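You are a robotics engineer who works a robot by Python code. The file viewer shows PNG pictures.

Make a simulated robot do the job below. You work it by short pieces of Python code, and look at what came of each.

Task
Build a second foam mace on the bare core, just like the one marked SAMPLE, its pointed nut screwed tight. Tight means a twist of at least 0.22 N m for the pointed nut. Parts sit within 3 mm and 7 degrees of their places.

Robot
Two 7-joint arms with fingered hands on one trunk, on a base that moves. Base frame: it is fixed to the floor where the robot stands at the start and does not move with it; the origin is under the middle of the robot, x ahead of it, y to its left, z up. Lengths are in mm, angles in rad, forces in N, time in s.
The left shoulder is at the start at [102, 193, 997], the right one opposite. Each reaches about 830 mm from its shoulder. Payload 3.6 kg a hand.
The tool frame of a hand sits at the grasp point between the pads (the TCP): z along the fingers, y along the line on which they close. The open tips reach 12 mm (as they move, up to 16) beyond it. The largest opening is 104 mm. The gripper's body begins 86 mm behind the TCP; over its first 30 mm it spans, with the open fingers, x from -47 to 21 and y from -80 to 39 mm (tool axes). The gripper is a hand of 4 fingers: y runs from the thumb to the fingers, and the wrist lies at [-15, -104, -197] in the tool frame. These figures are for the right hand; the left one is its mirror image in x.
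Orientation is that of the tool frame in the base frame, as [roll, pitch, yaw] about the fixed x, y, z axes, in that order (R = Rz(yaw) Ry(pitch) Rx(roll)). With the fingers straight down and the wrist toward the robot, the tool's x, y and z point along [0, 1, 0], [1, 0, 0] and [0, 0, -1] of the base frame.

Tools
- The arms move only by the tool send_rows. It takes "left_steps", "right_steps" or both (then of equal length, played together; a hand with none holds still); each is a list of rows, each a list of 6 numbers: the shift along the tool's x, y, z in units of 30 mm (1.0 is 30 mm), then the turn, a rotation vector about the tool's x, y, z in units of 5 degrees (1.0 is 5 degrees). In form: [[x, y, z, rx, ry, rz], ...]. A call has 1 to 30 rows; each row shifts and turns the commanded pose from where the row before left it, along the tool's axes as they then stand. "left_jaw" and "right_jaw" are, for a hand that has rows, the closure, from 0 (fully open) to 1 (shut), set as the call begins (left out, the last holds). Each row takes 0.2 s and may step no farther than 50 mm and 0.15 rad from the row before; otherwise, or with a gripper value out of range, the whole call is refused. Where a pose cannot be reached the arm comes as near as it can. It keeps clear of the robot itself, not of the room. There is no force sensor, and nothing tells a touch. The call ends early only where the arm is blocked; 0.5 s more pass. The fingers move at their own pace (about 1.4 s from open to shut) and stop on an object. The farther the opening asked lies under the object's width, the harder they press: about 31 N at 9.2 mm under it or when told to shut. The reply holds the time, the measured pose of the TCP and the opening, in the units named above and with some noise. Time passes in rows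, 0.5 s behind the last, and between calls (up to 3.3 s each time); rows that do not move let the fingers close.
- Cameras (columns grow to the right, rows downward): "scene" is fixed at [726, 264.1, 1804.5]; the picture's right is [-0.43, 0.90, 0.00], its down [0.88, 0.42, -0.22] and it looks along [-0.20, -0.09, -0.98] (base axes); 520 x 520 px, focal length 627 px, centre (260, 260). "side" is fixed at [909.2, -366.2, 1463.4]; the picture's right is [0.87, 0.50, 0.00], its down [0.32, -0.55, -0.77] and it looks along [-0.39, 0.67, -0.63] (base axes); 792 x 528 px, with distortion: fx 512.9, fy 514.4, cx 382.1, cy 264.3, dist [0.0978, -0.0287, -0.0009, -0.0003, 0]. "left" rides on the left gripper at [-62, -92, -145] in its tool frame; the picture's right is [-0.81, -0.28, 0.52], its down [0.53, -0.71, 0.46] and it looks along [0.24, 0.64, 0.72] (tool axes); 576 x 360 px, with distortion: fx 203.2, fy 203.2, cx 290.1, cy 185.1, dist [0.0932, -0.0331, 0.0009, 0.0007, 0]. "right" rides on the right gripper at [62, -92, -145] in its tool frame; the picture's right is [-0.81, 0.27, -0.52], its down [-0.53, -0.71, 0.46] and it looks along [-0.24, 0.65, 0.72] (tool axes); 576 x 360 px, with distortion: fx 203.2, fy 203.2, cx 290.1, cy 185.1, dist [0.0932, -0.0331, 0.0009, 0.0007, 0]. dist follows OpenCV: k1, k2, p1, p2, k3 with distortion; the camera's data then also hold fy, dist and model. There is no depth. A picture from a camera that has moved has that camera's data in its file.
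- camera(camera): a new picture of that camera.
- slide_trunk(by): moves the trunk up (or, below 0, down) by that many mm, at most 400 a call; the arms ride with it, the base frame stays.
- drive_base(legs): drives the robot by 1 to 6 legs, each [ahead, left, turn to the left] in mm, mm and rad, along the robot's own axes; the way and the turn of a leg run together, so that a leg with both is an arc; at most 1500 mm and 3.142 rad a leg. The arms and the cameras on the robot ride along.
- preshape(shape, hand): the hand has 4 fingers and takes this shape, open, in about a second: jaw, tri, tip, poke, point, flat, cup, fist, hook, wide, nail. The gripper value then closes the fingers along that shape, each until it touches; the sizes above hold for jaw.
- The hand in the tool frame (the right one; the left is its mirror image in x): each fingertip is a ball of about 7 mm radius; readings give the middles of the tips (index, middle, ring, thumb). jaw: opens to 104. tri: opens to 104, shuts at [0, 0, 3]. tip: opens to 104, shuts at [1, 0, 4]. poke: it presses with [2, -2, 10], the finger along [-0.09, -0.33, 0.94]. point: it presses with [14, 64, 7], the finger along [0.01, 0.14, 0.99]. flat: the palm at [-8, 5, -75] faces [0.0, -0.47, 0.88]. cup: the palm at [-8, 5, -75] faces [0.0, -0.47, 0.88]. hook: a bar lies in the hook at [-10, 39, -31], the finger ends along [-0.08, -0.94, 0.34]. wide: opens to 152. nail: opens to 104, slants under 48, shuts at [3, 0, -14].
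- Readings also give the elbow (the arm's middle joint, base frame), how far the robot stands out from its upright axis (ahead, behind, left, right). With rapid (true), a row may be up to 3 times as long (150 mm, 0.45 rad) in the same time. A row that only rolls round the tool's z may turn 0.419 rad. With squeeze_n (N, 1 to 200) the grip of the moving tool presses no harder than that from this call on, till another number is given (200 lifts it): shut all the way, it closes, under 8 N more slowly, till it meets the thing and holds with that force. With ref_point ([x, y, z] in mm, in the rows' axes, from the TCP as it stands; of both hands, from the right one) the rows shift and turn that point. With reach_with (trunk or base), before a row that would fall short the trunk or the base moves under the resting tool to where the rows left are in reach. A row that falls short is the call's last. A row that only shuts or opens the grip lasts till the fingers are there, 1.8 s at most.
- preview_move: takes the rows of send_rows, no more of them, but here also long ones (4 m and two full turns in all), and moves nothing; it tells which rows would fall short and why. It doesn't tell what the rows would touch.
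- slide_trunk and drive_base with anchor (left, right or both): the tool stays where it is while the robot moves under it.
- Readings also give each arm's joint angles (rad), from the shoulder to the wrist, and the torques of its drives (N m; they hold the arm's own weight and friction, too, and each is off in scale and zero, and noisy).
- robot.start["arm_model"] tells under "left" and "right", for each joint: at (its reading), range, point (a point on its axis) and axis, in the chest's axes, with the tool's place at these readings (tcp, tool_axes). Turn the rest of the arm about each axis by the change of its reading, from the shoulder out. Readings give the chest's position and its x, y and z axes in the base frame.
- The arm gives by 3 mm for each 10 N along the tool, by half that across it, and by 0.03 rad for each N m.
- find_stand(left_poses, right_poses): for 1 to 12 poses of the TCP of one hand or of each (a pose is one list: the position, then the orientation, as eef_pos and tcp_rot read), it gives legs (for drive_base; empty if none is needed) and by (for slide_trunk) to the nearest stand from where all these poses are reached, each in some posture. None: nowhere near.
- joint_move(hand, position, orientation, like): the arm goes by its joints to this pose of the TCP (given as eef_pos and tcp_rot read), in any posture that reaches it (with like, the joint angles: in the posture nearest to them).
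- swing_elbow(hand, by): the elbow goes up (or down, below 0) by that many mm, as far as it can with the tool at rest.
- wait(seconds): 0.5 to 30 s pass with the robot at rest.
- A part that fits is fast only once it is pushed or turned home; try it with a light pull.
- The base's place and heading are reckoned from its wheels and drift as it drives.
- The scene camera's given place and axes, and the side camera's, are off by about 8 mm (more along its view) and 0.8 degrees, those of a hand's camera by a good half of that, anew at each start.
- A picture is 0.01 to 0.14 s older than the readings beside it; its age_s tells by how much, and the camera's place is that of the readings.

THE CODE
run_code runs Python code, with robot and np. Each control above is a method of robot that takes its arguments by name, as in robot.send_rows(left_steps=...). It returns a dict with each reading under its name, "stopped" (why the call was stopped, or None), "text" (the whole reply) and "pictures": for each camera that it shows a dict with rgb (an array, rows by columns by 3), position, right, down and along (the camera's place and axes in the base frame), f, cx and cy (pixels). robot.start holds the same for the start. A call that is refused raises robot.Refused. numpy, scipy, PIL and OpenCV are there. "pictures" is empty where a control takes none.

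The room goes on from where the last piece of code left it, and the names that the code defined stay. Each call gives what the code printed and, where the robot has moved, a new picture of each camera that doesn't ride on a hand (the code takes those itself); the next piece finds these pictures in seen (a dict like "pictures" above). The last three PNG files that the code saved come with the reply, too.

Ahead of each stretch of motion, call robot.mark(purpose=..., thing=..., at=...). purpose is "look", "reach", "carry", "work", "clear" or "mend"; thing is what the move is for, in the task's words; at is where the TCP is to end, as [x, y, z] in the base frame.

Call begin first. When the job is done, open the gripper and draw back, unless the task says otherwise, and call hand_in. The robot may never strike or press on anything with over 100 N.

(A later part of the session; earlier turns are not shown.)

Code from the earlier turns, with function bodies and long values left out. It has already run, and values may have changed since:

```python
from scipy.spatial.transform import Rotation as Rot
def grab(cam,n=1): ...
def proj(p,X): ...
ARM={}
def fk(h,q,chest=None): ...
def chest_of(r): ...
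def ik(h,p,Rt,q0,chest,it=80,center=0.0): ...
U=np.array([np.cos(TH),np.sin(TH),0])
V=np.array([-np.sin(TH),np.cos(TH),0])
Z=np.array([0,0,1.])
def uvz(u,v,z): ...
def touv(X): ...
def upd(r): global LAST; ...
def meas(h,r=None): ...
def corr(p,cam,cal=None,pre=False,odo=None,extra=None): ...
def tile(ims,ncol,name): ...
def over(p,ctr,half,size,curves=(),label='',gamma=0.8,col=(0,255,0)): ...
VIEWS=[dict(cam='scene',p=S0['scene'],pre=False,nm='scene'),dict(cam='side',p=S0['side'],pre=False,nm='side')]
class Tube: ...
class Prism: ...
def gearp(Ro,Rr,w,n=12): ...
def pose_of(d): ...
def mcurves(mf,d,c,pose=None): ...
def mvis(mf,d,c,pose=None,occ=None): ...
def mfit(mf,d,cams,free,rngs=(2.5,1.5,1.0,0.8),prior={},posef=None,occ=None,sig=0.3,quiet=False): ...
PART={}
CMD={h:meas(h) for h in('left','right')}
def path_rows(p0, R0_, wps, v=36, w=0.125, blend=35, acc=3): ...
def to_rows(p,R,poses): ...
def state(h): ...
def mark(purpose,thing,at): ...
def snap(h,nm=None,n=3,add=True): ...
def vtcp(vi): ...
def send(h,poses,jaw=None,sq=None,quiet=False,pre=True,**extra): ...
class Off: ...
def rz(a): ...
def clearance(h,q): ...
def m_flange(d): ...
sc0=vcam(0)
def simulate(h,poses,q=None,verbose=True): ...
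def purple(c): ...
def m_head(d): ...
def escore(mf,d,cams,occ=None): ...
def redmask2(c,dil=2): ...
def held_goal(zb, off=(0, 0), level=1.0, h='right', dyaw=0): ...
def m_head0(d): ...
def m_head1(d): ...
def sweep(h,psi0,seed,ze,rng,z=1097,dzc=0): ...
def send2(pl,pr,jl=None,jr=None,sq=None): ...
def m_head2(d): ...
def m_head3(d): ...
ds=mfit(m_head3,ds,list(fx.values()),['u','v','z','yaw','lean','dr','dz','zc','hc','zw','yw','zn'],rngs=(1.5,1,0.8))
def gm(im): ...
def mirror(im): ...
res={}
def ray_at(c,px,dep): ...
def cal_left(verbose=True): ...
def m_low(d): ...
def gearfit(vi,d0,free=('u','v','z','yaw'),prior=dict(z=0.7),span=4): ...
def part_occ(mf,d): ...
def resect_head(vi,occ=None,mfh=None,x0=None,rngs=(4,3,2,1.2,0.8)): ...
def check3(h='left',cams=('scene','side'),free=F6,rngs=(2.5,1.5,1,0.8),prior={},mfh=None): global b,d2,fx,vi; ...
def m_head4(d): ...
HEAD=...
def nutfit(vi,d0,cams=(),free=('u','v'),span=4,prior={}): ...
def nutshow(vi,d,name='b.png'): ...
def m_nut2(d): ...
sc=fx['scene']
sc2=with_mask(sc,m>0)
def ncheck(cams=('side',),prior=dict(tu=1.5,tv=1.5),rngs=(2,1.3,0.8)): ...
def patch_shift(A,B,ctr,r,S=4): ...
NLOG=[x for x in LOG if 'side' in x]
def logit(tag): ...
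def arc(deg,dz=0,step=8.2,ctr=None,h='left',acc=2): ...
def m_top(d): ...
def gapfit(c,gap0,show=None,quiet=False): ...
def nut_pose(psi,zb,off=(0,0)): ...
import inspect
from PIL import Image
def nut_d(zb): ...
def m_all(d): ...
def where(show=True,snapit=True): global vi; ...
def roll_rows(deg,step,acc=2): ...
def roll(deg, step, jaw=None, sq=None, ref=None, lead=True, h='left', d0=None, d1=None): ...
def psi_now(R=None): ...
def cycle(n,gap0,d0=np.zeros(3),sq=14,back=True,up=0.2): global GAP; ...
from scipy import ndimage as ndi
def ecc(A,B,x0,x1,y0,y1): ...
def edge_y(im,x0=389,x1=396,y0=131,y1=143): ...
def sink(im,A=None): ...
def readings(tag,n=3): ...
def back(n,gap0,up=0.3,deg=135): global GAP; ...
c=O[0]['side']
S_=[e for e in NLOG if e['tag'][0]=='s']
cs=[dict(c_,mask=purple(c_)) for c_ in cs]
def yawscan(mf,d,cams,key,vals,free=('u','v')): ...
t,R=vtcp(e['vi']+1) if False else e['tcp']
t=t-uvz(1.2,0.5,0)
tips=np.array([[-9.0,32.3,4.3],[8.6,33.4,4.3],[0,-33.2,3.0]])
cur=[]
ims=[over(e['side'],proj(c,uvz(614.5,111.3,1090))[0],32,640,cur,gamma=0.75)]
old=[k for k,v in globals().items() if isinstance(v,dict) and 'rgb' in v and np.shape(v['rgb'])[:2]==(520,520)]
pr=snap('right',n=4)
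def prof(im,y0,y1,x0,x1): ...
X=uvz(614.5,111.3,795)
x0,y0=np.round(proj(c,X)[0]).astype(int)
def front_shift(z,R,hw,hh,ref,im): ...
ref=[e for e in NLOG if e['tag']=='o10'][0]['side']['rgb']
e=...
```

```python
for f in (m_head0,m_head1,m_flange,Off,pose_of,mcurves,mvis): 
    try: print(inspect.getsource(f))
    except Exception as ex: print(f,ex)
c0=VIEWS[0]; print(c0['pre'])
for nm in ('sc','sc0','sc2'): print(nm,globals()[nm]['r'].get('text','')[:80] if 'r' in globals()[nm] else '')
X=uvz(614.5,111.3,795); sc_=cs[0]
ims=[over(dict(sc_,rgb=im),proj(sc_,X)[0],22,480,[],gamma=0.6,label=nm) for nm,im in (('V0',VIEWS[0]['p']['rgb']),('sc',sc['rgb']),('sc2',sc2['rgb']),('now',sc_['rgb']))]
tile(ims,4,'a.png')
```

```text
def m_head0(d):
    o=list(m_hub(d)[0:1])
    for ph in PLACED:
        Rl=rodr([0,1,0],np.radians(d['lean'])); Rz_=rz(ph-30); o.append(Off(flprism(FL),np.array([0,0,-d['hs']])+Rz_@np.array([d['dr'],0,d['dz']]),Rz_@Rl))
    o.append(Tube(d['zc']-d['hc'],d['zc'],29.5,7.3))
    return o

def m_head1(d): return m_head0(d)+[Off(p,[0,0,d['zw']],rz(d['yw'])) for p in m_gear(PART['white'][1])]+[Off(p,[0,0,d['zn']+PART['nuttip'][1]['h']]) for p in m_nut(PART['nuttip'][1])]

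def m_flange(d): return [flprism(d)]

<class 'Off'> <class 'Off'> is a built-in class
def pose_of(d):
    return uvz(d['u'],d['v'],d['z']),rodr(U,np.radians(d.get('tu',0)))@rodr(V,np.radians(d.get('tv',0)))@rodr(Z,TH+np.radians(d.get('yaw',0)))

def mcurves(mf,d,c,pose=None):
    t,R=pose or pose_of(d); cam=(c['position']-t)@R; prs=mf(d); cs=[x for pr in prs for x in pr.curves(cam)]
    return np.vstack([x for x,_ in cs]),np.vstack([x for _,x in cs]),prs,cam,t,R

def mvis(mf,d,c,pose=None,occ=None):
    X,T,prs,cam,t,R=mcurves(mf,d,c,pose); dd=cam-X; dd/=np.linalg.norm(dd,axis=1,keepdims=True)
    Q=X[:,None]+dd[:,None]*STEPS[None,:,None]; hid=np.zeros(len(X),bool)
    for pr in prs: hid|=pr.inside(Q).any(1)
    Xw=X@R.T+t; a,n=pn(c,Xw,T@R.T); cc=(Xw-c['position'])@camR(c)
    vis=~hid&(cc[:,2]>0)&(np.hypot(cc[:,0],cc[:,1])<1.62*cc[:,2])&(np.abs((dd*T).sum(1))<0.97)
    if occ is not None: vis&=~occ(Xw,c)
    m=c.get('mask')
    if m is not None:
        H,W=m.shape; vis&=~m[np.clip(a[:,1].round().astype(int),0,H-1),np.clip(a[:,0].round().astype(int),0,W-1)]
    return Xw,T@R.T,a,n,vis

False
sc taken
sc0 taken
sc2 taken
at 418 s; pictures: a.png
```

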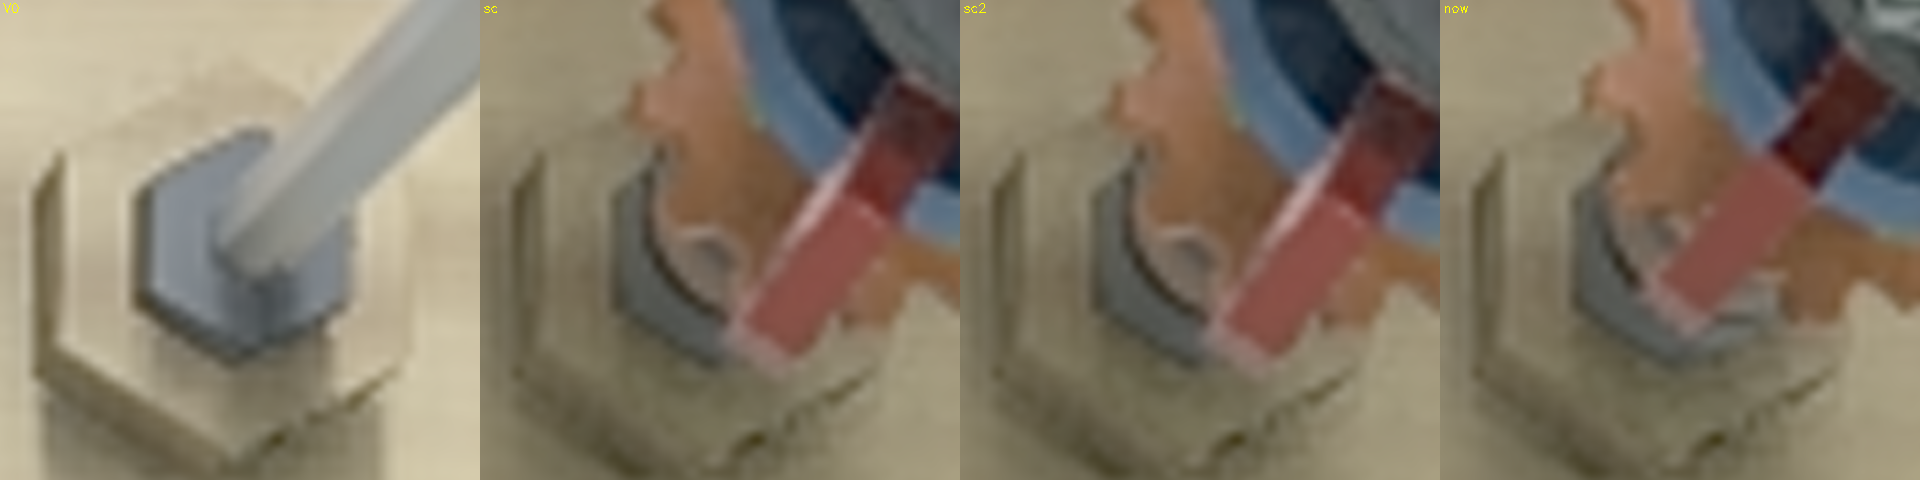

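```python
sc_=corr(grab('scene',24),'scene')
ctr=proj(sc_,uvz(614.3,111.3,791))[0]; print(ctr)
def polar_prof(im,angs,r0=7,r1=14):
    # outer edge of the dark pommel against the wood, by the red-minus-blue colour
    im=np.asarray(im,float); g=im[...,0]-im[...,2]; out=[]
    for a in angs:
        r=np.linspace(r0,r1,71); x=ctr[0]+r*np.cos(np.radians(a)); y=ctr[1]+r*np.sin(np.radians(a))
        v=ndi.map_coordinates(g,[y,x],order=1); out.append(v)
    return np.array(out)
angs=np.arange(95,215,2.)
import matplotlib; 
P_={nm:polar_prof(im,angs) for nm,im in (('V0',VIEWS[0]['p']['rgb']),('sc',sc['rgb']),('sc0',sc0['rgb']),('sc2',sc2['rgb']),('now',sc_['rgb']))}
res={}
for nm,Pp in P_.items():
    lo=np.percentile(Pp[:,:30],20); hi=np.median(Pp[:,-8:]); mid=(lo+hi)/2; rr=[]
    for v in Pp:
        k=np.where(v<mid)[0]; k=k[-1] if len(k) else 0; k=min(k,69); rr.append(7+0.1*(k+(mid-v[k])/(v[k+1]-v[k]+1e-9)))
    rr=np.array(rr); xy=np.c_[rr*np.cos(np.radians(angs)),rr*np.sin(np.radians(angs))]; res[nm]=xy
    out=[]
    for a0,a1 in((103,147),(159,199)):
        k=(angs>=a0)&(angs<=a1); m=xy[k].mean(0); w=np.linalg.svd(xy[k]-m)[2][0]; out.append((np.degrees(np.arctan2(w[1],w[0]))%180,abs(np.cross(np.r_[w,0],np.r_[m,0])[2])))
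    print(nm,np.round(out,2).tolist(),'corner ang',angs[20:40][np.argmax(ndi.gaussian_filter1d(rr,1.5)[20:40])])
tile([over(dict(sc_,rgb=im),ctr,16,640,[res[nm]+ctr],gamma=0.6,label=nm) for nm,im in (('V0',VIEWS[0]['p']['rgb']),('sc2',sc2['rgb']),('now',sc_['rgb']))],3,'a.png')
```

```text
[360.647 304.478]
Traceback (most recent call last):
  File "code223", line 11, in <module>
    import matplotlib;
    ^^^^^^^^^^^^^^^^^
ModuleNotFoundError: No module named 'matplotlib'
at 418 s; pictures: none, as the robot has not moved
```

```python
P_={nm:polar_prof(im,angs) for nm,im in (('V0',VIEWS[0]['p']['rgb']),('sc',sc['rgb']),('sc0',sc0['rgb']),('sc2',sc2['rgb']),('now',sc_['rgb']))}
def pom_edges(im):
    Pp=polar_prof(im,angs); lo=np.percentile(Pp[:,:30],20); hi=np.median(Pp[:,-8:]); mid=(lo+hi)/2; rr=[]
    for v in Pp:
        k=np.where(v<mid)[0]; k=k[-1] if len(k) else 0; k=min(k,69); rr.append(7+0.1*(k+(mid-v[k])/(v[k+1]-v[k]+1e-9)))
    rr=np.array(rr); xy=np.c_[rr*np.cos(np.radians(angs)),rr*np.sin(np.radians(angs))]; out=[]
    for a0,a1 in((103,145),(159,199)):
        k=(angs>=a0)&(angs<=a1); m=xy[k].mean(0); w=np.linalg.svd(xy[k]-m)[2][0]; out.append((np.degrees(np.arctan2(w[1],w[0]))%180,abs(w[0]*m[1]-w[1]*m[0])))
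    return xy,np.round(out,2).tolist()
res={}
for nm,im in (('V0',VIEWS[0]['p']['rgb']),('sc',sc['rgb']),('sc0',sc0['rgb']),('sc2',sc2['rgb']),('now',sc_['rgb'])):
    res[nm],o=pom_edges(im); print(nm,o)
tile([over(dict(sc_,rgb=im),ctr,16,640,[res[nm]+ctr],gamma=0.6,label=nm) for nm,im in (('V0',VIEWS[0]['p']['rgb']),('sc2',sc2['rgb']),('now',sc_['rgb']))],3,'a.png')
```

```text
V0 [[37.68, 10.1], [90.81, 9.23]]
sc [[34.46, 10.63], [94.18, 9.69]]
sc0 [[37.68, 10.1], [90.81, 9.23]]
sc2 [[34.46, 10.63], [94.18, 9.69]]
now [[35.7, 10.77], [92.86, 9.75]]
at 418 s; pictures: a.png
```

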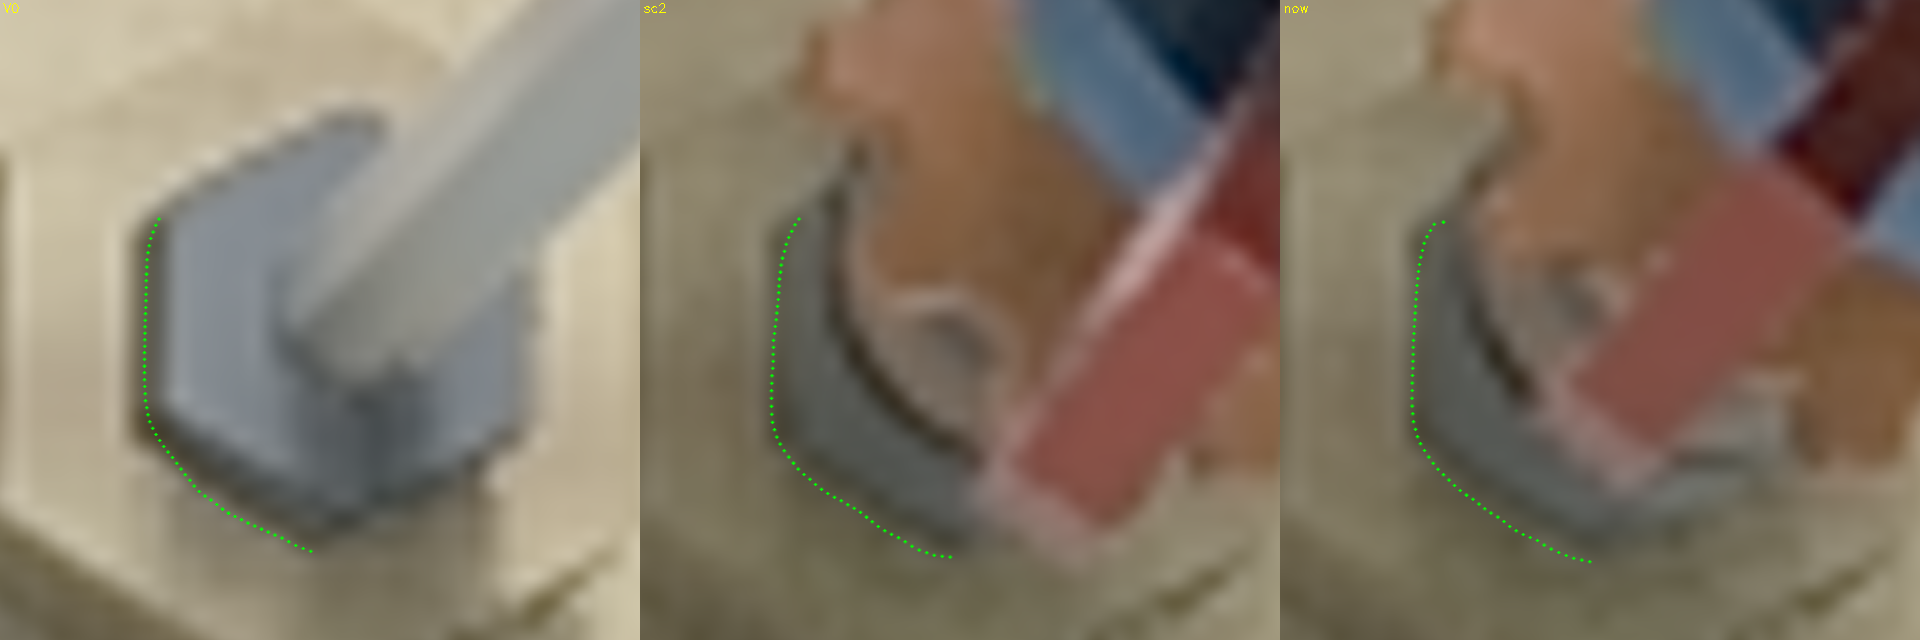

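```python
pr=snap('right',n=6); cr=corr(pr,'right'); cr['mask']=pr['mask']|purple(pr)
cs=[corr(grab('scene',12),'scene'),corr(grab('side',12),'side')]; cs=[dict(c_,mask=purple(c_)) for c_ in cs]
def m_g(d): return [Prism(gearp(d['Ro'],d['Rr'],d['w']),-d['h'],0,ne=1,nv=2)]
def gear_yaw(part,u,v,z,cams,occ=None,show=None,step=3):
    g=dict(PART[part][1],u=u,v=v,z=z,tu=0,tv=0); out=[]
    for y in np.arange(-15,15,step):
        e=mfit(m_g,dict(g,yaw=float(y)),cams,['u','v','z'],rngs=(1.5,1.0),occ=occ,quiet=True,prior=dict(u=0.7,v=0.7,z=0.7)); out.append((escore(m_g,e,cams,occ).sum(),e))
    e=max(out,key=lambda x:x[0])[1]; e=mfit(m_g,e,cams,['u','v','z','yaw'],rngs=(1.0,0.8),occ=occ,quiet=True,prior=dict(u=0.7,v=0.7,z=0.7))
    print(part,'u %.1f v %.1f z %.1f yaw %.1f'%(e['u'],e['v'],e['z'],e['yaw']),[round(s) for s,_ in out])
    if show is not None:
        for c_ in cams:
            x=mvis(m_g,e,c_,occ=occ); X=uvz(u,v,z-5); show.append(over(c_,proj(c_,X)[0],40*c_['f']/np.linalg.norm(c_['position']-X)*(1.4 if c_['f']<300 else 1),400,[x[2][x[4]]],gamma=0.7,label=part))
    return e
def m_stack(d): return m_head2(d)+[Tube(-143,-82,13.2),Tube(-93.5,-81.5,21.6)]
ims=[]
ours=dict(HEAD,u=613.9,v=111.0,yaw=21.0)
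for nm,dd_,dz in(('ours',ours,0),('sample',dict(HEAD,**{k:ds[k] for k in('u','v','z','yaw','lean','dr','dz')}),2.0)):
    print(nm); oc=part_occ(m_stack,dd_); oc2=part_occ(m_head2,dd_)
    gear_yaw('orange',dd_['u'],dd_['v'],918.5+dz,cs,oc,ims)
    gear_yaw('green',dd_['u'],dd_['v'],990.5+dz,cs[1:],oc2,ims)
    gear_yaw('orange',dd_['u'],dd_['v'],918.5+dz,[cr],oc,ims)
tile(ims,4,'a.png')
```

```text
ours
orange u 614.0 v 109.9 z 920.1 yaw -1.5 [56, 56, 53, 60, 77, 79, 64, 55, 61, 54]
green u 615.1 v 110.8 z 989.9 yaw 9.5 [28, 26, 22, 23, 25, 18, 25, 18, 28, 27]
orange u 614.8 v 110.8 z 920.0 yaw -1.5 [28, 27, 34, 37, 46, 47, 25, 34, 39, 37]
sample
orange u 787.4 v 272.3 z 921.1 yaw -1.2 [71, 64, 62, 73, 95, 95, 73, 63, 69, 72]
green u 786.3 v 272.2 z 991.4 yaw -16.3 [34, 28, 24, 23, 31, 32, 30, 26, 29, 33]
orange u 787.6 v 272.7 z 921.1 yaw -1.8 [30, 30, 32, 42, 44, 43, 31, 34, 36, 36]
at 418 s; pictures: a.png
```

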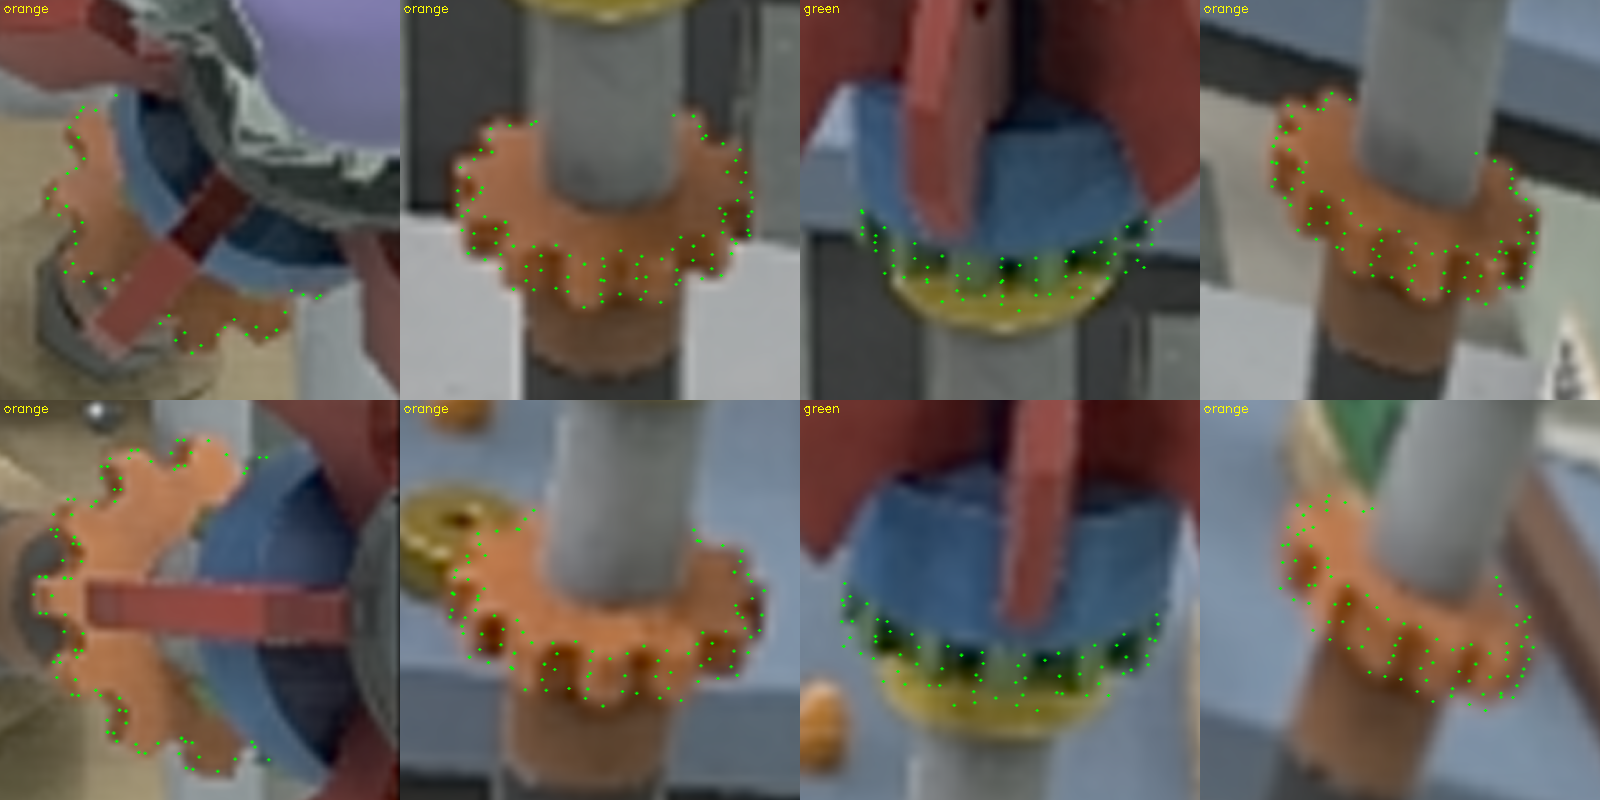

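```python
def tooth_phase(cam,u,v,z,R,half=50,ch=None):
    X0=uvz(u,v,z); dv=cam['position']-X0; a0=np.degrees(np.arctan2(dv@V,dv@U)); a=a0+np.linspace(-half,half,201)
    P=np.array([X0+R*(np.cos(np.radians(x))*U+np.sin(np.radians(x))*V) for x in a]); uv=proj(cam,P); im=np.asarray(cam['rgb'],float); g=im.mean(2) if ch is None else im[...,ch]
    val=np.log(ndi.map_coordinates(g,[uv[:,1],uv[:,0]],order=1)+3); w=np.hanning(len(a)); val=val-np.polyval(np.polyfit(a-a0,val,2,w=np.sqrt(w+1e-3)),a-a0)
    F=(w*val*np.exp(1j*np.radians(12*a))).sum()/w.sum(); return np.degrees(np.angle(F))/12,abs(F)
def phases(cam,u,v,dz=0,white=True):
    o='orange %.1f (%.2f)'%tooth_phase(cam,u,v,913.5+dz,29.1)+' green %.1f (%.2f)'%tooth_phase(cam,u,v,986.5+dz,29.3,ch=1)
    if white: o+=' white %.1f (%.2f)'%tooth_phase(cam,u,v,1075+dz,23.6)
    return o
print('sample',phases(cs[1],787.2,272.3,2.0)); print('sample r',phases(cr,787.2,272.3,2.0,False))
print('now',phases(cs[1],613.9,111.0)); print('now r',phases(cr,614.7,111,0,False))
for e in NLOG:
    if e['tag'][0] in 'o1': print(e['tag'],phases(e['side'],614.35,111.3))
```

```text
sample orange -3.8 (0.17) green -1.2 (0.27) white -3.4 (0.26)
sample r orange -4.1 (0.12) green -4.2 (0.09)
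now orange -1.9 (0.11) green -7.1 (0.17) white -7.5 (0.28)
now r orange -3.5 (0.11) green -7.2 (0.22)
1085.6 orange 4.3 (0.14) green -1.9 (0.20) white -0.3 (0.32)
o2 orange 1.2 (0.16) green -2.6 (0.24) white -1.7 (0.29)
o3 orange -0.4 (0.15) green -3.5 (0.23) white -2.5 (0.31)
o4 orange -0.7 (0.15) green -3.8 (0.25) white -2.5 (0.32)
o5 orange -0.6 (0.15) green -3.2 (0.23) white -2.4 (0.30)
o6 orange 0.1 (0.14) green -2.8 (0.17) white -2.8 (0.30)
o7 orange 0.9 (0.14) green -2.5 (0.17) white -1.8 (0.32)
o8 orange 2.0 (0.17) green -2.4 (0.17) white -0.7 (0.29)
o9 orange 1.7 (0.17) green -2.4 (0.16) white -1.5 (0.31)
o10 orange 0.5 (0.15) green -3.5 (0.15) white -1.9 (0.31)
at 418 s; pictures: none, as the robot has not moved
```

```python
print(touv(CMD['left'][0]))
HEAD['yaw']=21.0
mark('reach','pointed nut',nut_pose(30,1078.5)[0])
roll(135,14,jaw=0.52,d0=-uvz(0.9,0.3,0),d1=-2.0*Z); logit('o11')
e=NLOG[-1]; print(e['tag'],e['side']['rgb'][120:146,389:397].mean((1,2)).round(0).astype(int).tolist())
print(phases(e['side'],614.35,111.3))
cs=[corr(grab('scene',12),'scene'),e['side']]; cs=[dict(c_,mask=purple(c_)) for c_ in cs]
d=yawscan(m_head2,dict(HEAD),cs,'yaw',range(16,32,2)); d=mfit(m_head2,d,cs,['u','v','yaw'],rngs=(1.3,0.8),quiet=True); print({k:round(d[k],2) for k in('u','v','yaw')})
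print(pom_edges(cs[0]['rgb'])[1])
HEAD['yaw']=d['yaw']; GAP=0.3; sh=[]; gapfit(e['side'],0.0,sh)
im=where()
tile([im]+sh+[over(e['side'],proj(c,uvz(614.5,111.3,1086))[0],30,640,[],gamma=0.8,label=e['tag'])],3,'a.png')
```

```text
[ 617.86   110.265 1096.65 ]
left t=421.4 uvz [ 618.1  112.7 1094.2] err [-0.3 -0.4 -0.4] [-0.18  0.2   0.57] open 50.1 tips [-8.4, 32.3, 3.6] [0.6, -32.9, 3.1] 
   q [ 2.65  0.46 -1.83  2.2   1.5  -1.62  2.12] elbow [ 480.  349. 1357.] chest z 1201.8
   tq [10.71, 0.46, 5.36, -1.12, -0.75, -0.39, 0.0]
o11 [117, 117, 116, 115, 116, 115, 115, 117, 110, 102, 104, 67, 106, 108, 108, 107, 106, 104, 102, 89, 76, 52, 77, 71, 67, 62]
orange -2.0 (0.11) green -6.1 (0.17) white -7.4 (0.25)
[(16, 331), (18, 379), (20, 487), (22, 506), (24, 386), (26, 314), (28, 312), (30, 311)]
{'u': 614.64, 'v': 110.9, 'yaw': 21.21}
[[32.02, 10.64], [93.87, 9.89]]
u 614.18 v 112.11 hub yaw 21.3 gear yaw -7.8 gear top 1080.81 gap -0.09 nut bottom 1080.72
resect [-0.87  1.27  0.61  0.73 -0.14  0.65] score 246 of 411
true tcp [ 616.63  112.89 1094.57] cmd [ 618.4   113.05 1094.65] meas [ 618.06  112.65 1094.2 ] dR true-cmd [-0.13  0.15  0.6 ]
nut bottom centre in tool [-0.5  -2.35 14.02]
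at 421 s; pictures: scene, side, a.png
```

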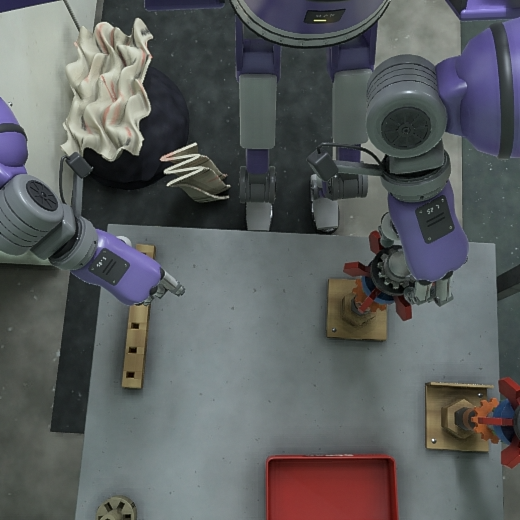

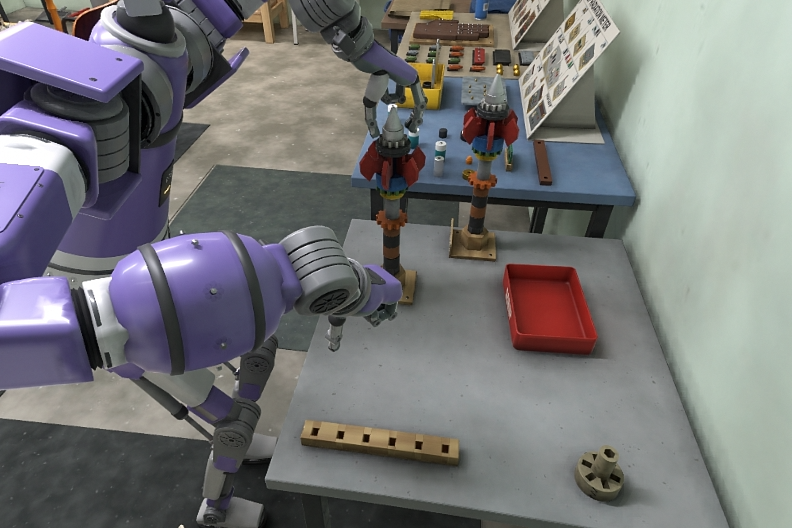

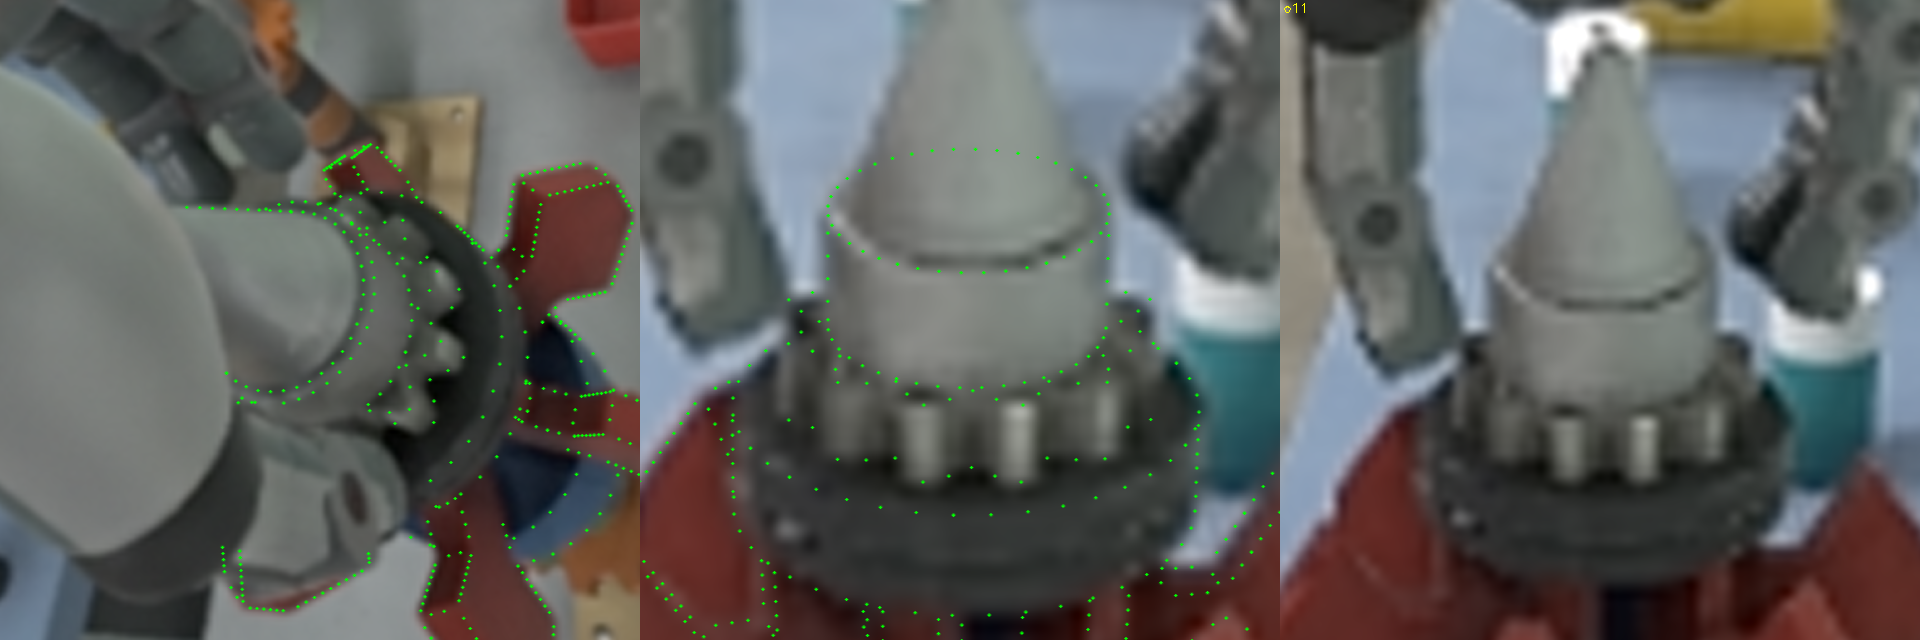

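```python
CH=chest_of(LAST); print(touv(CMD['right'][0]),touv(meas('right')[0]),np.degrees(Rot.from_matrix(meas('right')[1]@CMD['right'][1].T).as_rotvec()))
print(np.array([touv(CMD['right'][1][:,i]) for i in range(3)]).round(2))
print([touv(p).round(0) for p in fk('right',np.array(LAST['right_joint angles']),CH)[2]])
print(ARM['right']['rng'])
```

```text
[ 600. -200.  950.] [ 604.353 -201.082  946.9  ] [-0.015  0.089  0.325]
[[-0.81  0.56  0.17]
 [ 0.57  0.82  0.  ]
 [-0.14  0.1  -0.98]]
[array([ 274.,  -96., 1193.]), array([ 279., -164., 1193.]), array([ 290., -257., 1192.]), array([ 345., -470., 1183.]), array([ 434., -436., 1167.]), array([ 586., -315., 1140.]), array([ 598., -283., 1097.])]
[[-1.152  2.967]
 [-0.401  2.566]
 [-2.566  2.566]
 [ 0.035  2.513]
 [-2.862  2.862]
 [-2.007  2.007]
 [-3.002  3.002]]
at 421 s; pictures: none, as the robot has not moved
```

```python
def Rhub(delta,tilt):
    y=rz(delta)@U; z=np.cos(np.radians(tilt))*(rz(delta)@V)+np.sin(np.radians(tilt))*Z; return np.c_[np.cross(y,z),y,z]
CH=chest_of(LAST); qr=np.array(LAST['right_joint angles'])
hubc=uvz(614.6,111.1,995)
for delta in(-9,-69):
  for tilt in(0,15):
    R=Rhub(delta,tilt); wps=[(hubc-R[:,2]*110,R),(hubc,R)]; poses=path_rows(*CMD['right'],wps)
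    print(delta,tilt,len(poses),end=' '); q=simulate('right',poses)
    print('    ',[touv(p).round(0).tolist() for p in fk('right',q,CH)[2][3:]])
    idx=np.unique(np.linspace(0,len(poses)-1,min(30,len(poses))).round().astype(int))
    print('    ',robot.preview_move(right_steps=to_rows(*CMD['right'],[poses[i] for i in idx]))['text'][:300])
```

```text
-9 0 19 end q [ 0.54  0.57 -0.8   2.26  2.77  0.42 -0.77] elbow [ 336. -311.  922.] min margin 0.03 err 0.0 torso 319 clear [-33. 142. 114.]
     [[336.0, -311.0, 922.0], [392.0, -233.0, 924.0], [481.0, -67.0, 980.0], [520.0, -29.0, 980.0]]
     every row is in reach
right fingertips at the last pose, as now bent (base frame): [[570.0, 353.0, 993.0], [535.0, 292.0, 984.0], [534.0, 284.0, 968.0], [482.0, 331.0, 993.0]]
-9 15 21 end q [ 0.32  0.33 -0.59  2.1   2.75  0.02 -0.81] elbow [ 271. -251.  892.] min margin 0.03 err 0.0 torso 299 clear [-33. 142.  84.]
     [[271.0, -251.0, 892.0], [345.0, -189.0, 885.0], [482.0, -57.0, 930.0], [522.0, -20.0, 941.0]]
     every row is in reach
right fingertips at the last pose, as now bent (base frame): [[570.0, 354.0, 994.0], [534.0, 296.0, 972.0], [532.0, 292.0, 954.0], [482.0, 331.0, 993.0]]
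-69 0 25 end q [ 0.8   0.04 -1.38  1.94 -1.31 -1.85  2.75] elbow [ 387. -140.  900.] min margin 0.03 err 36.4 torso 242 clear [-33. 142.  78.]
     [[387.0, -140.0, 900.0], [396.0, -44.0, 908.0], [393.0, 138.0, 980.0], [446.0, 123.0, 980.0]]
     right hand would fall short: row 8, 9, 10, 11, 12, 13, 14, 15, 16, 17, 18, 19, 20 (row 8: joint 4 at its end (1 is at the shoulder); short by 6.0 mm and 0.052 rad; the last pose is in reach with the trunk moved by -100.0 mm; with reach_with the robot looks for a place from which the rows are in reac
-69 15 26 end q [ 0.85  0.07 -1.46  1.79  1.7   1.85 -0.09] elbow [ 401. -147.  905.] min margin 0.03 err 3.1 torso 265 clear [-33. 142.  81.]
     [[401.0, -147.0, 905.0], [409.0, -51.0, 895.0], [403.0, 142.0, 930.0], [454.0, 126.0, 941.0]]
     every row is in reach
right fingertips at the last pose, as now bent (base frame): [[562.0, 309.0, 994.0], [494.0, 312.0, 972.0], [489.0, 312.0, 955.0], [498.0, 374.0, 994.0]]
at 421 s; pictures: scene, side
```

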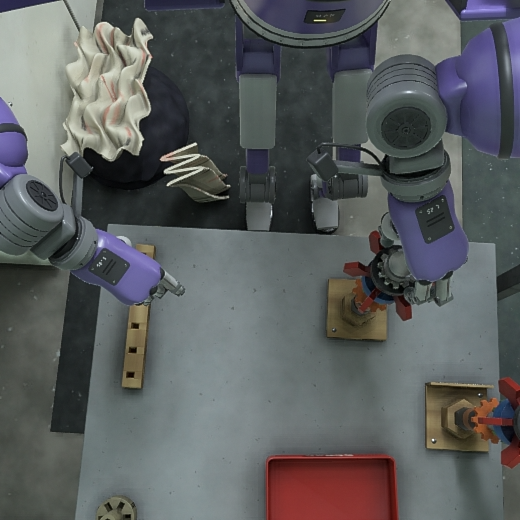

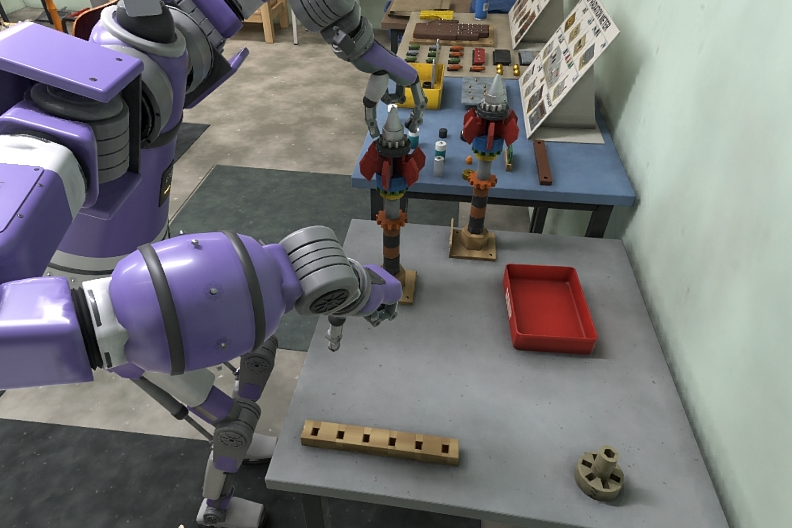

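```python
cs=[corr(grab('scene',8),'scene'),corr(grab('side',8),'side')]
ims=[]; a=np.linspace(0,2*np.pi,60)
for h,xs in(('left',(25,)),('right',(0,-11,-27))):
    t,R=meas(h)
    for c_ in (cs[1:] if h=='left' else cs):
        cur=[proj(c_,t+np.c_[np.full(60,x),29.8*np.cos(a),3+29.8*np.sin(a)]@R.T) for x in xs]+[proj(c_,t+np.array(LAST[h+'_fingertips'])@R.T)]
        X=t-R[:,2]*30; ims.append(over(c_,proj(c_,X)[0],80*c_['f']/np.linalg.norm(c_['position']-X),640,cur,gamma=0.7,col=[(0,255,0),(255,255,0),(255,0,0),(0,255,255)]))
tile(ims,3,'a.png')
R=Rhub(-9,8); poses=path_rows(*CMD['right'],[(hubc-R[:,2]*110,R),(hubc,R)]); q=qr.copy()
for p_,R_ in poses:
    q,e_,a_=ik('right',p_,R_,q,CH,it=15); print(touv(p_).round(0),q.round(2),touv(fk('right',q,CH)[2][3]).round(0),clearance('right',q).round(0))
```

```text
[ 600. -195.  951.] [ 1.7   1.54 -1.43  2.13  1.9  -0.85 -0.39] [ 341. -471. 1185.] [238. 397. 178.]
[ 600. -186.  952.] [ 1.69  1.54 -1.44  2.12  1.96 -0.8  -0.39] [ 341. -471. 1184.] [233. 392. 179.]
[ 600. -173.  954.] [ 1.67  1.54 -1.46  2.11  2.06 -0.73 -0.39] [ 340. -471. 1183.] [221. 384. 181.]
[ 600. -159.  956.] [ 1.64  1.54 -1.47  2.11  2.16 -0.66 -0.41] [ 340. -471. 1181.] [207. 375. 183.]
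[ 599. -145.  958.] [ 1.62  1.54 -1.49  2.11  2.29 -0.58 -0.45] [ 341. -471. 1179.] [194. 364. 185.]
[ 599. -132.  960.] [ 1.58  1.53 -1.51  2.12  2.43 -0.51 -0.52] [ 341. -470. 1177.] [180. 352. 187.]
[ 599. -118.  962.] [ 1.54  1.52 -1.53  2.13  2.61 -0.43 -0.63] [ 343. -470. 1173.] [167. 339. 189.]
[ 599. -104.  964.] [ 1.37  1.51 -1.41  2.14  2.83 -0.37 -0.78] [ 345. -469. 1167.] [153. 327. 191.]
[599. -91. 966.] [ 0.62  1.44 -0.67  2.15  2.83 -0.34 -0.75] [ 335. -467. 1139.] [139. 315. 193.]
[599. -77. 968.] [ 0.39  1.34 -0.45  2.17  2.8  -0.3  -0.68] [ 323. -462. 1108.] [126. 303. 195.]
[598. -63. 970.] [ 0.32  1.25 -0.4   2.18  2.83 -0.25 -0.7 ] [ 313. -454. 1081.] [112. 291. 192.]
[598. -50. 972.] [ 0.26  1.14 -0.36  2.2   2.83 -0.21 -0.68] [ 301. -443. 1051.] [ 98. 280. 184.]
[598. -36. 974.] [ 0.22  1.03 -0.35  2.22  2.83 -0.17 -0.68] [ 287. -426. 1022.] [ 85. 268. 170.]
[598. -22. 976.] [ 0.19  0.91 -0.35  2.23  2.83 -0.13 -0.69] [ 271. -405.  994.] [ 71. 256. 157.]
[598.  -9. 978.] [ 0.15  0.78 -0.35  2.23  2.83 -0.09 -0.7 ] [ 254. -379.  967.] [ 58. 245. 140.]
[599.  11. 981.] [ 0.15  0.65 -0.38  2.24  2.82 -0.04 -0.72] [ 243. -348.  942.] [ 38. 228. 125.]
[604.  42. 985.] [ 0.24  0.6  -0.48  2.23  2.79  0.04 -0.74] [ 259. -330.  928.] [  7. 201. 120.]
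[609.  76. 990.] [ 0.33  0.53 -0.58  2.21  2.77  0.13 -0.77] [ 279. -308.  915.] [-28. 171. 107.]
[613. 100. 993.] [ 0.38  0.47 -0.64  2.19  2.76  0.18 -0.79] [ 291. -290.  906.] [-33. 152.  98.]
[615. 111. 995.] [ 0.4   0.44 -0.67  2.18  2.75  0.21 -0.8 ] [ 297. -281.  903.] [-33. 142.  95.]
at 421 s; pictures: a.png
```

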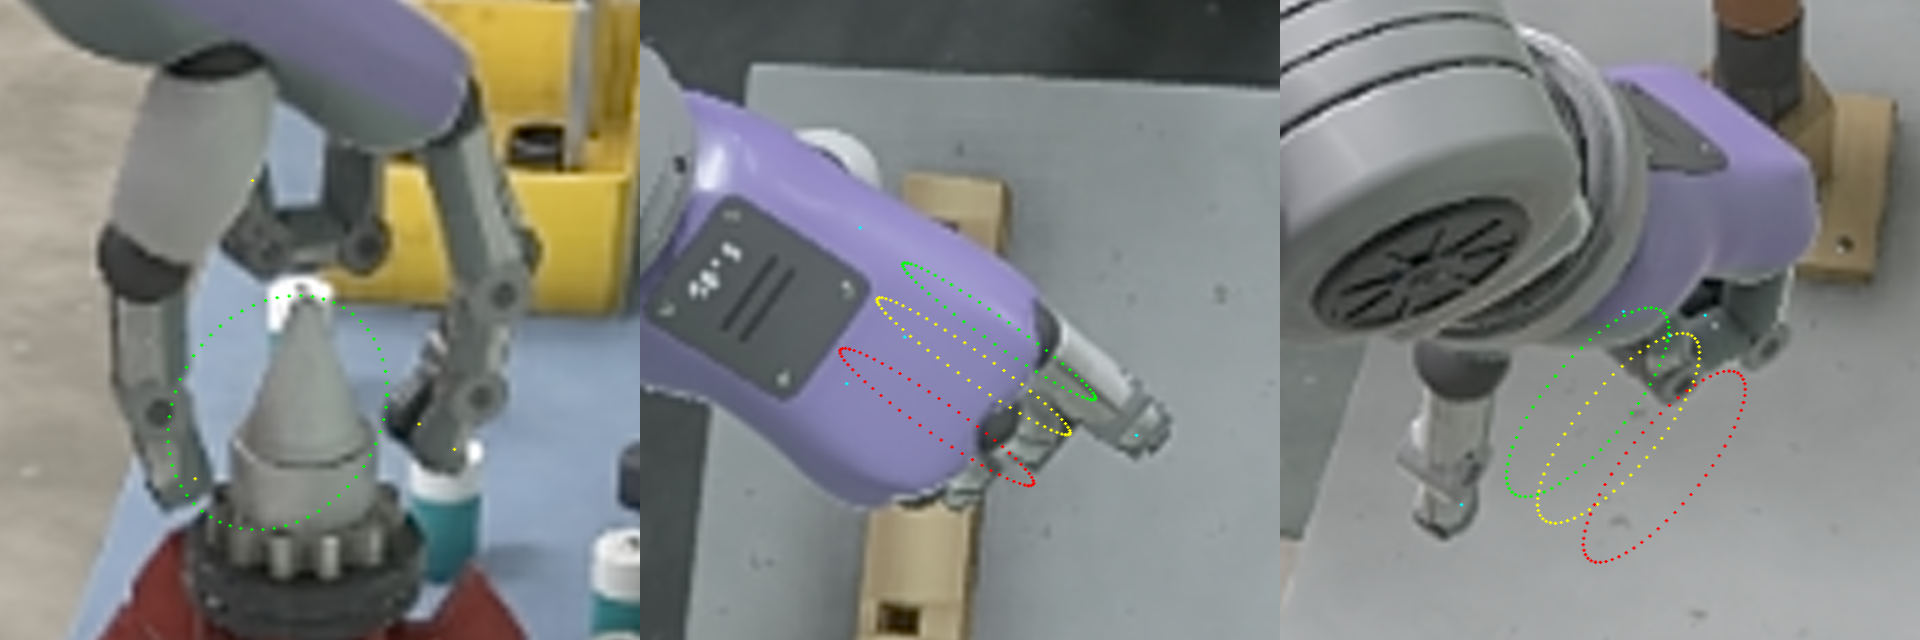

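```python
sc_,sd_=cs
def ray(c_,px,z): 
    d_=c_['along']+(px[0]-c_['cx'])/c_['f']*c_['right']+(px[1]-c_['cy'])/c_['f']*c_['down']; return c_['position']+d_*(z-c_['position'][2])/d_[2]
cur=[proj(sd_,np.array([ray(sc_,px,z) for z in range(0,901,50)])) for px in((110,90),(195,175),(55,200))]
print([cu[[0,10,15,18]].round(0).tolist() for cu in cur])
im=over(sd_,(396,264),396,1188,cur,gamma=0.8,col=[(0,255,0),(255,255,0),(255,0,0)])
Image.fromarray(im).save('a.png')
print(touv(ray(sc_,(60,200),750)),touv(ray(sc_,(65,20),750)))
t=robot.preview_move(right_steps=to_rows(*CMD['right'],poses)); print(t['text'])
```

```text
[[[-32.0, 745.0], [39.0, 583.0], [90.0, 468.0], [127.0, 383.0]], [[164.0, 599.0], [208.0, 473.0], [238.0, 384.0], [261.0, 316.0]], [[105.0, 877.0], [169.0, 679.0], [213.0, 541.0], [245.0, 442.0]]]
[ 440.29  -409.525  750.   ] [  85.361 -437.83   750.   ]
every row is in reach
right fingertips at the last pose, as now bent (base frame): [[571.0, 354.0, 993.0], [535.0, 294.0, 977.0], [533.0, 288.0, 960.0], [482.0, 331.0, 993.0]]
at 421 s; pictures: scene, side, a.png
```

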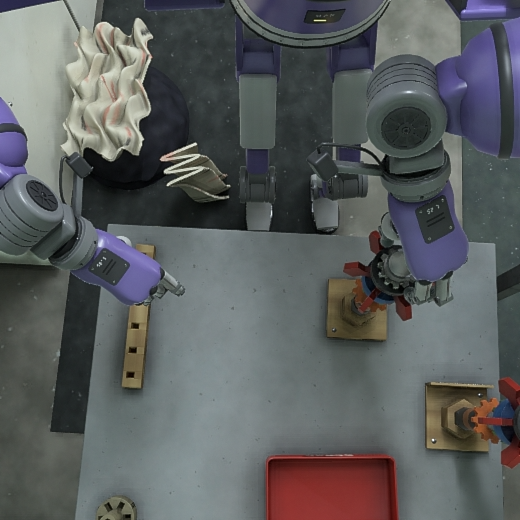

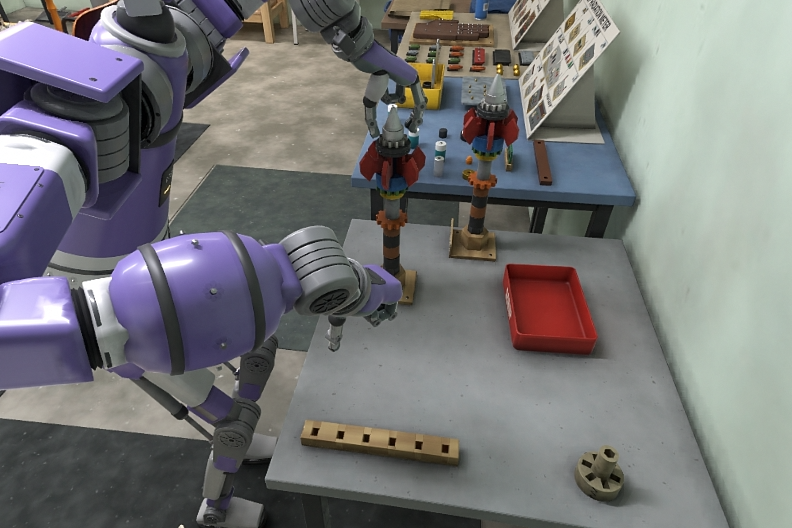

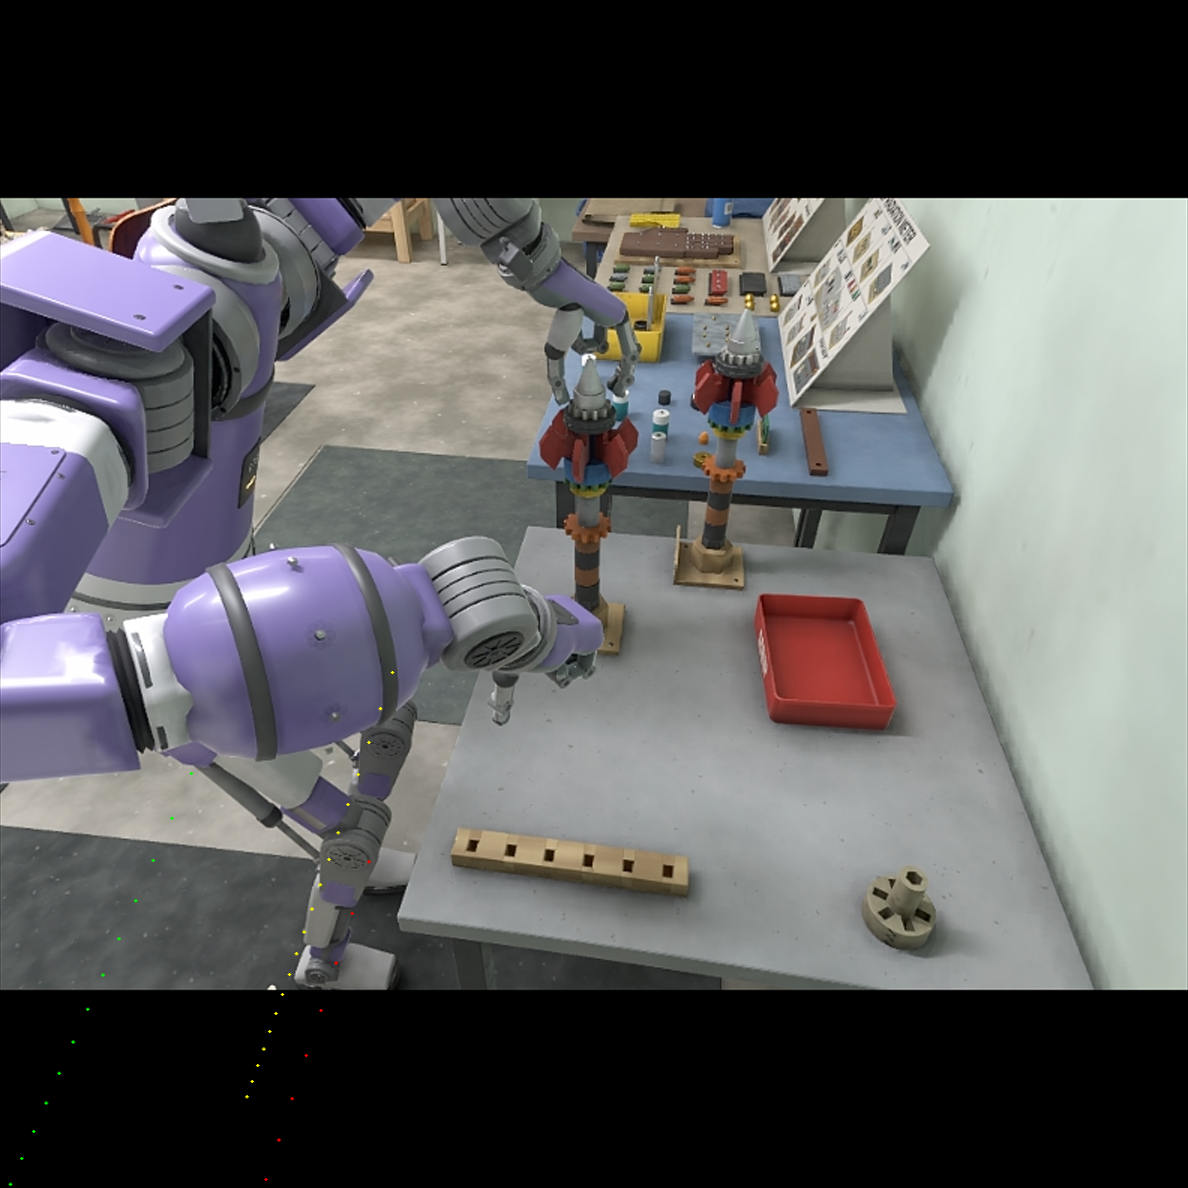

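```python
RH=Rhub(-4,10); hubc=uvz(614.6,111.1,992.5)
pre=hubc-RH[:,2]*85
poses=path_rows(*CMD['right'],[(pre,RH)],v=30,w=0.105)
print(len(poses)); simulate('right',poses)
mark('mend','blue hub',hubc)
send('right',poses,jaw=0.1)
state('left')
pr=snap('right',n=4); vr=len(VIEWS)-1
Image.fromarray(np.clip(pr['rgb'],0,255).astype(np.uint8)).resize((1152,720),Image.LANCZOS).save('b.png')
```

```text
20
end q [ 0.27  0.66 -0.47  2.14  2.83 -0.12 -0.67] elbow [ 273. -346.  938.] min margin 0.03 err 0.0 torso 363 clear [ 21. 209. 118.]
{"right joints allow a turn about the tool's z of": [3.316, -3.316]}
right t=425.9 uvz [612.3  27.9 975.8] err [ 3.5  0.3 -1.9] [-0.26  0.12  0.23] open 95.7 tips [0.1, 53.1, 4.6] [0.4, -54.8, 3.0] 
   q [ 0.28  0.65 -0.44  2.14  2.56 -0.13 -0.39] elbow [ 275. -341.  933.] chest z 1199.3
left t=425.9 uvz [ 617.9  112.9 1094.5] err [-0.4 -0.1 -0.1] [-0.06  0.33  0.34] open 50.1 tips [-8.4, 32.3, 3.6] [0.6, -32.9, 3.1] 
   q [ 2.66  0.46 -1.82  2.2   1.51 -1.62  2.11] elbow [ 478.  355. 1357.] chest z 1199.3
at 426 s; pictures: scene, side, b.png
```

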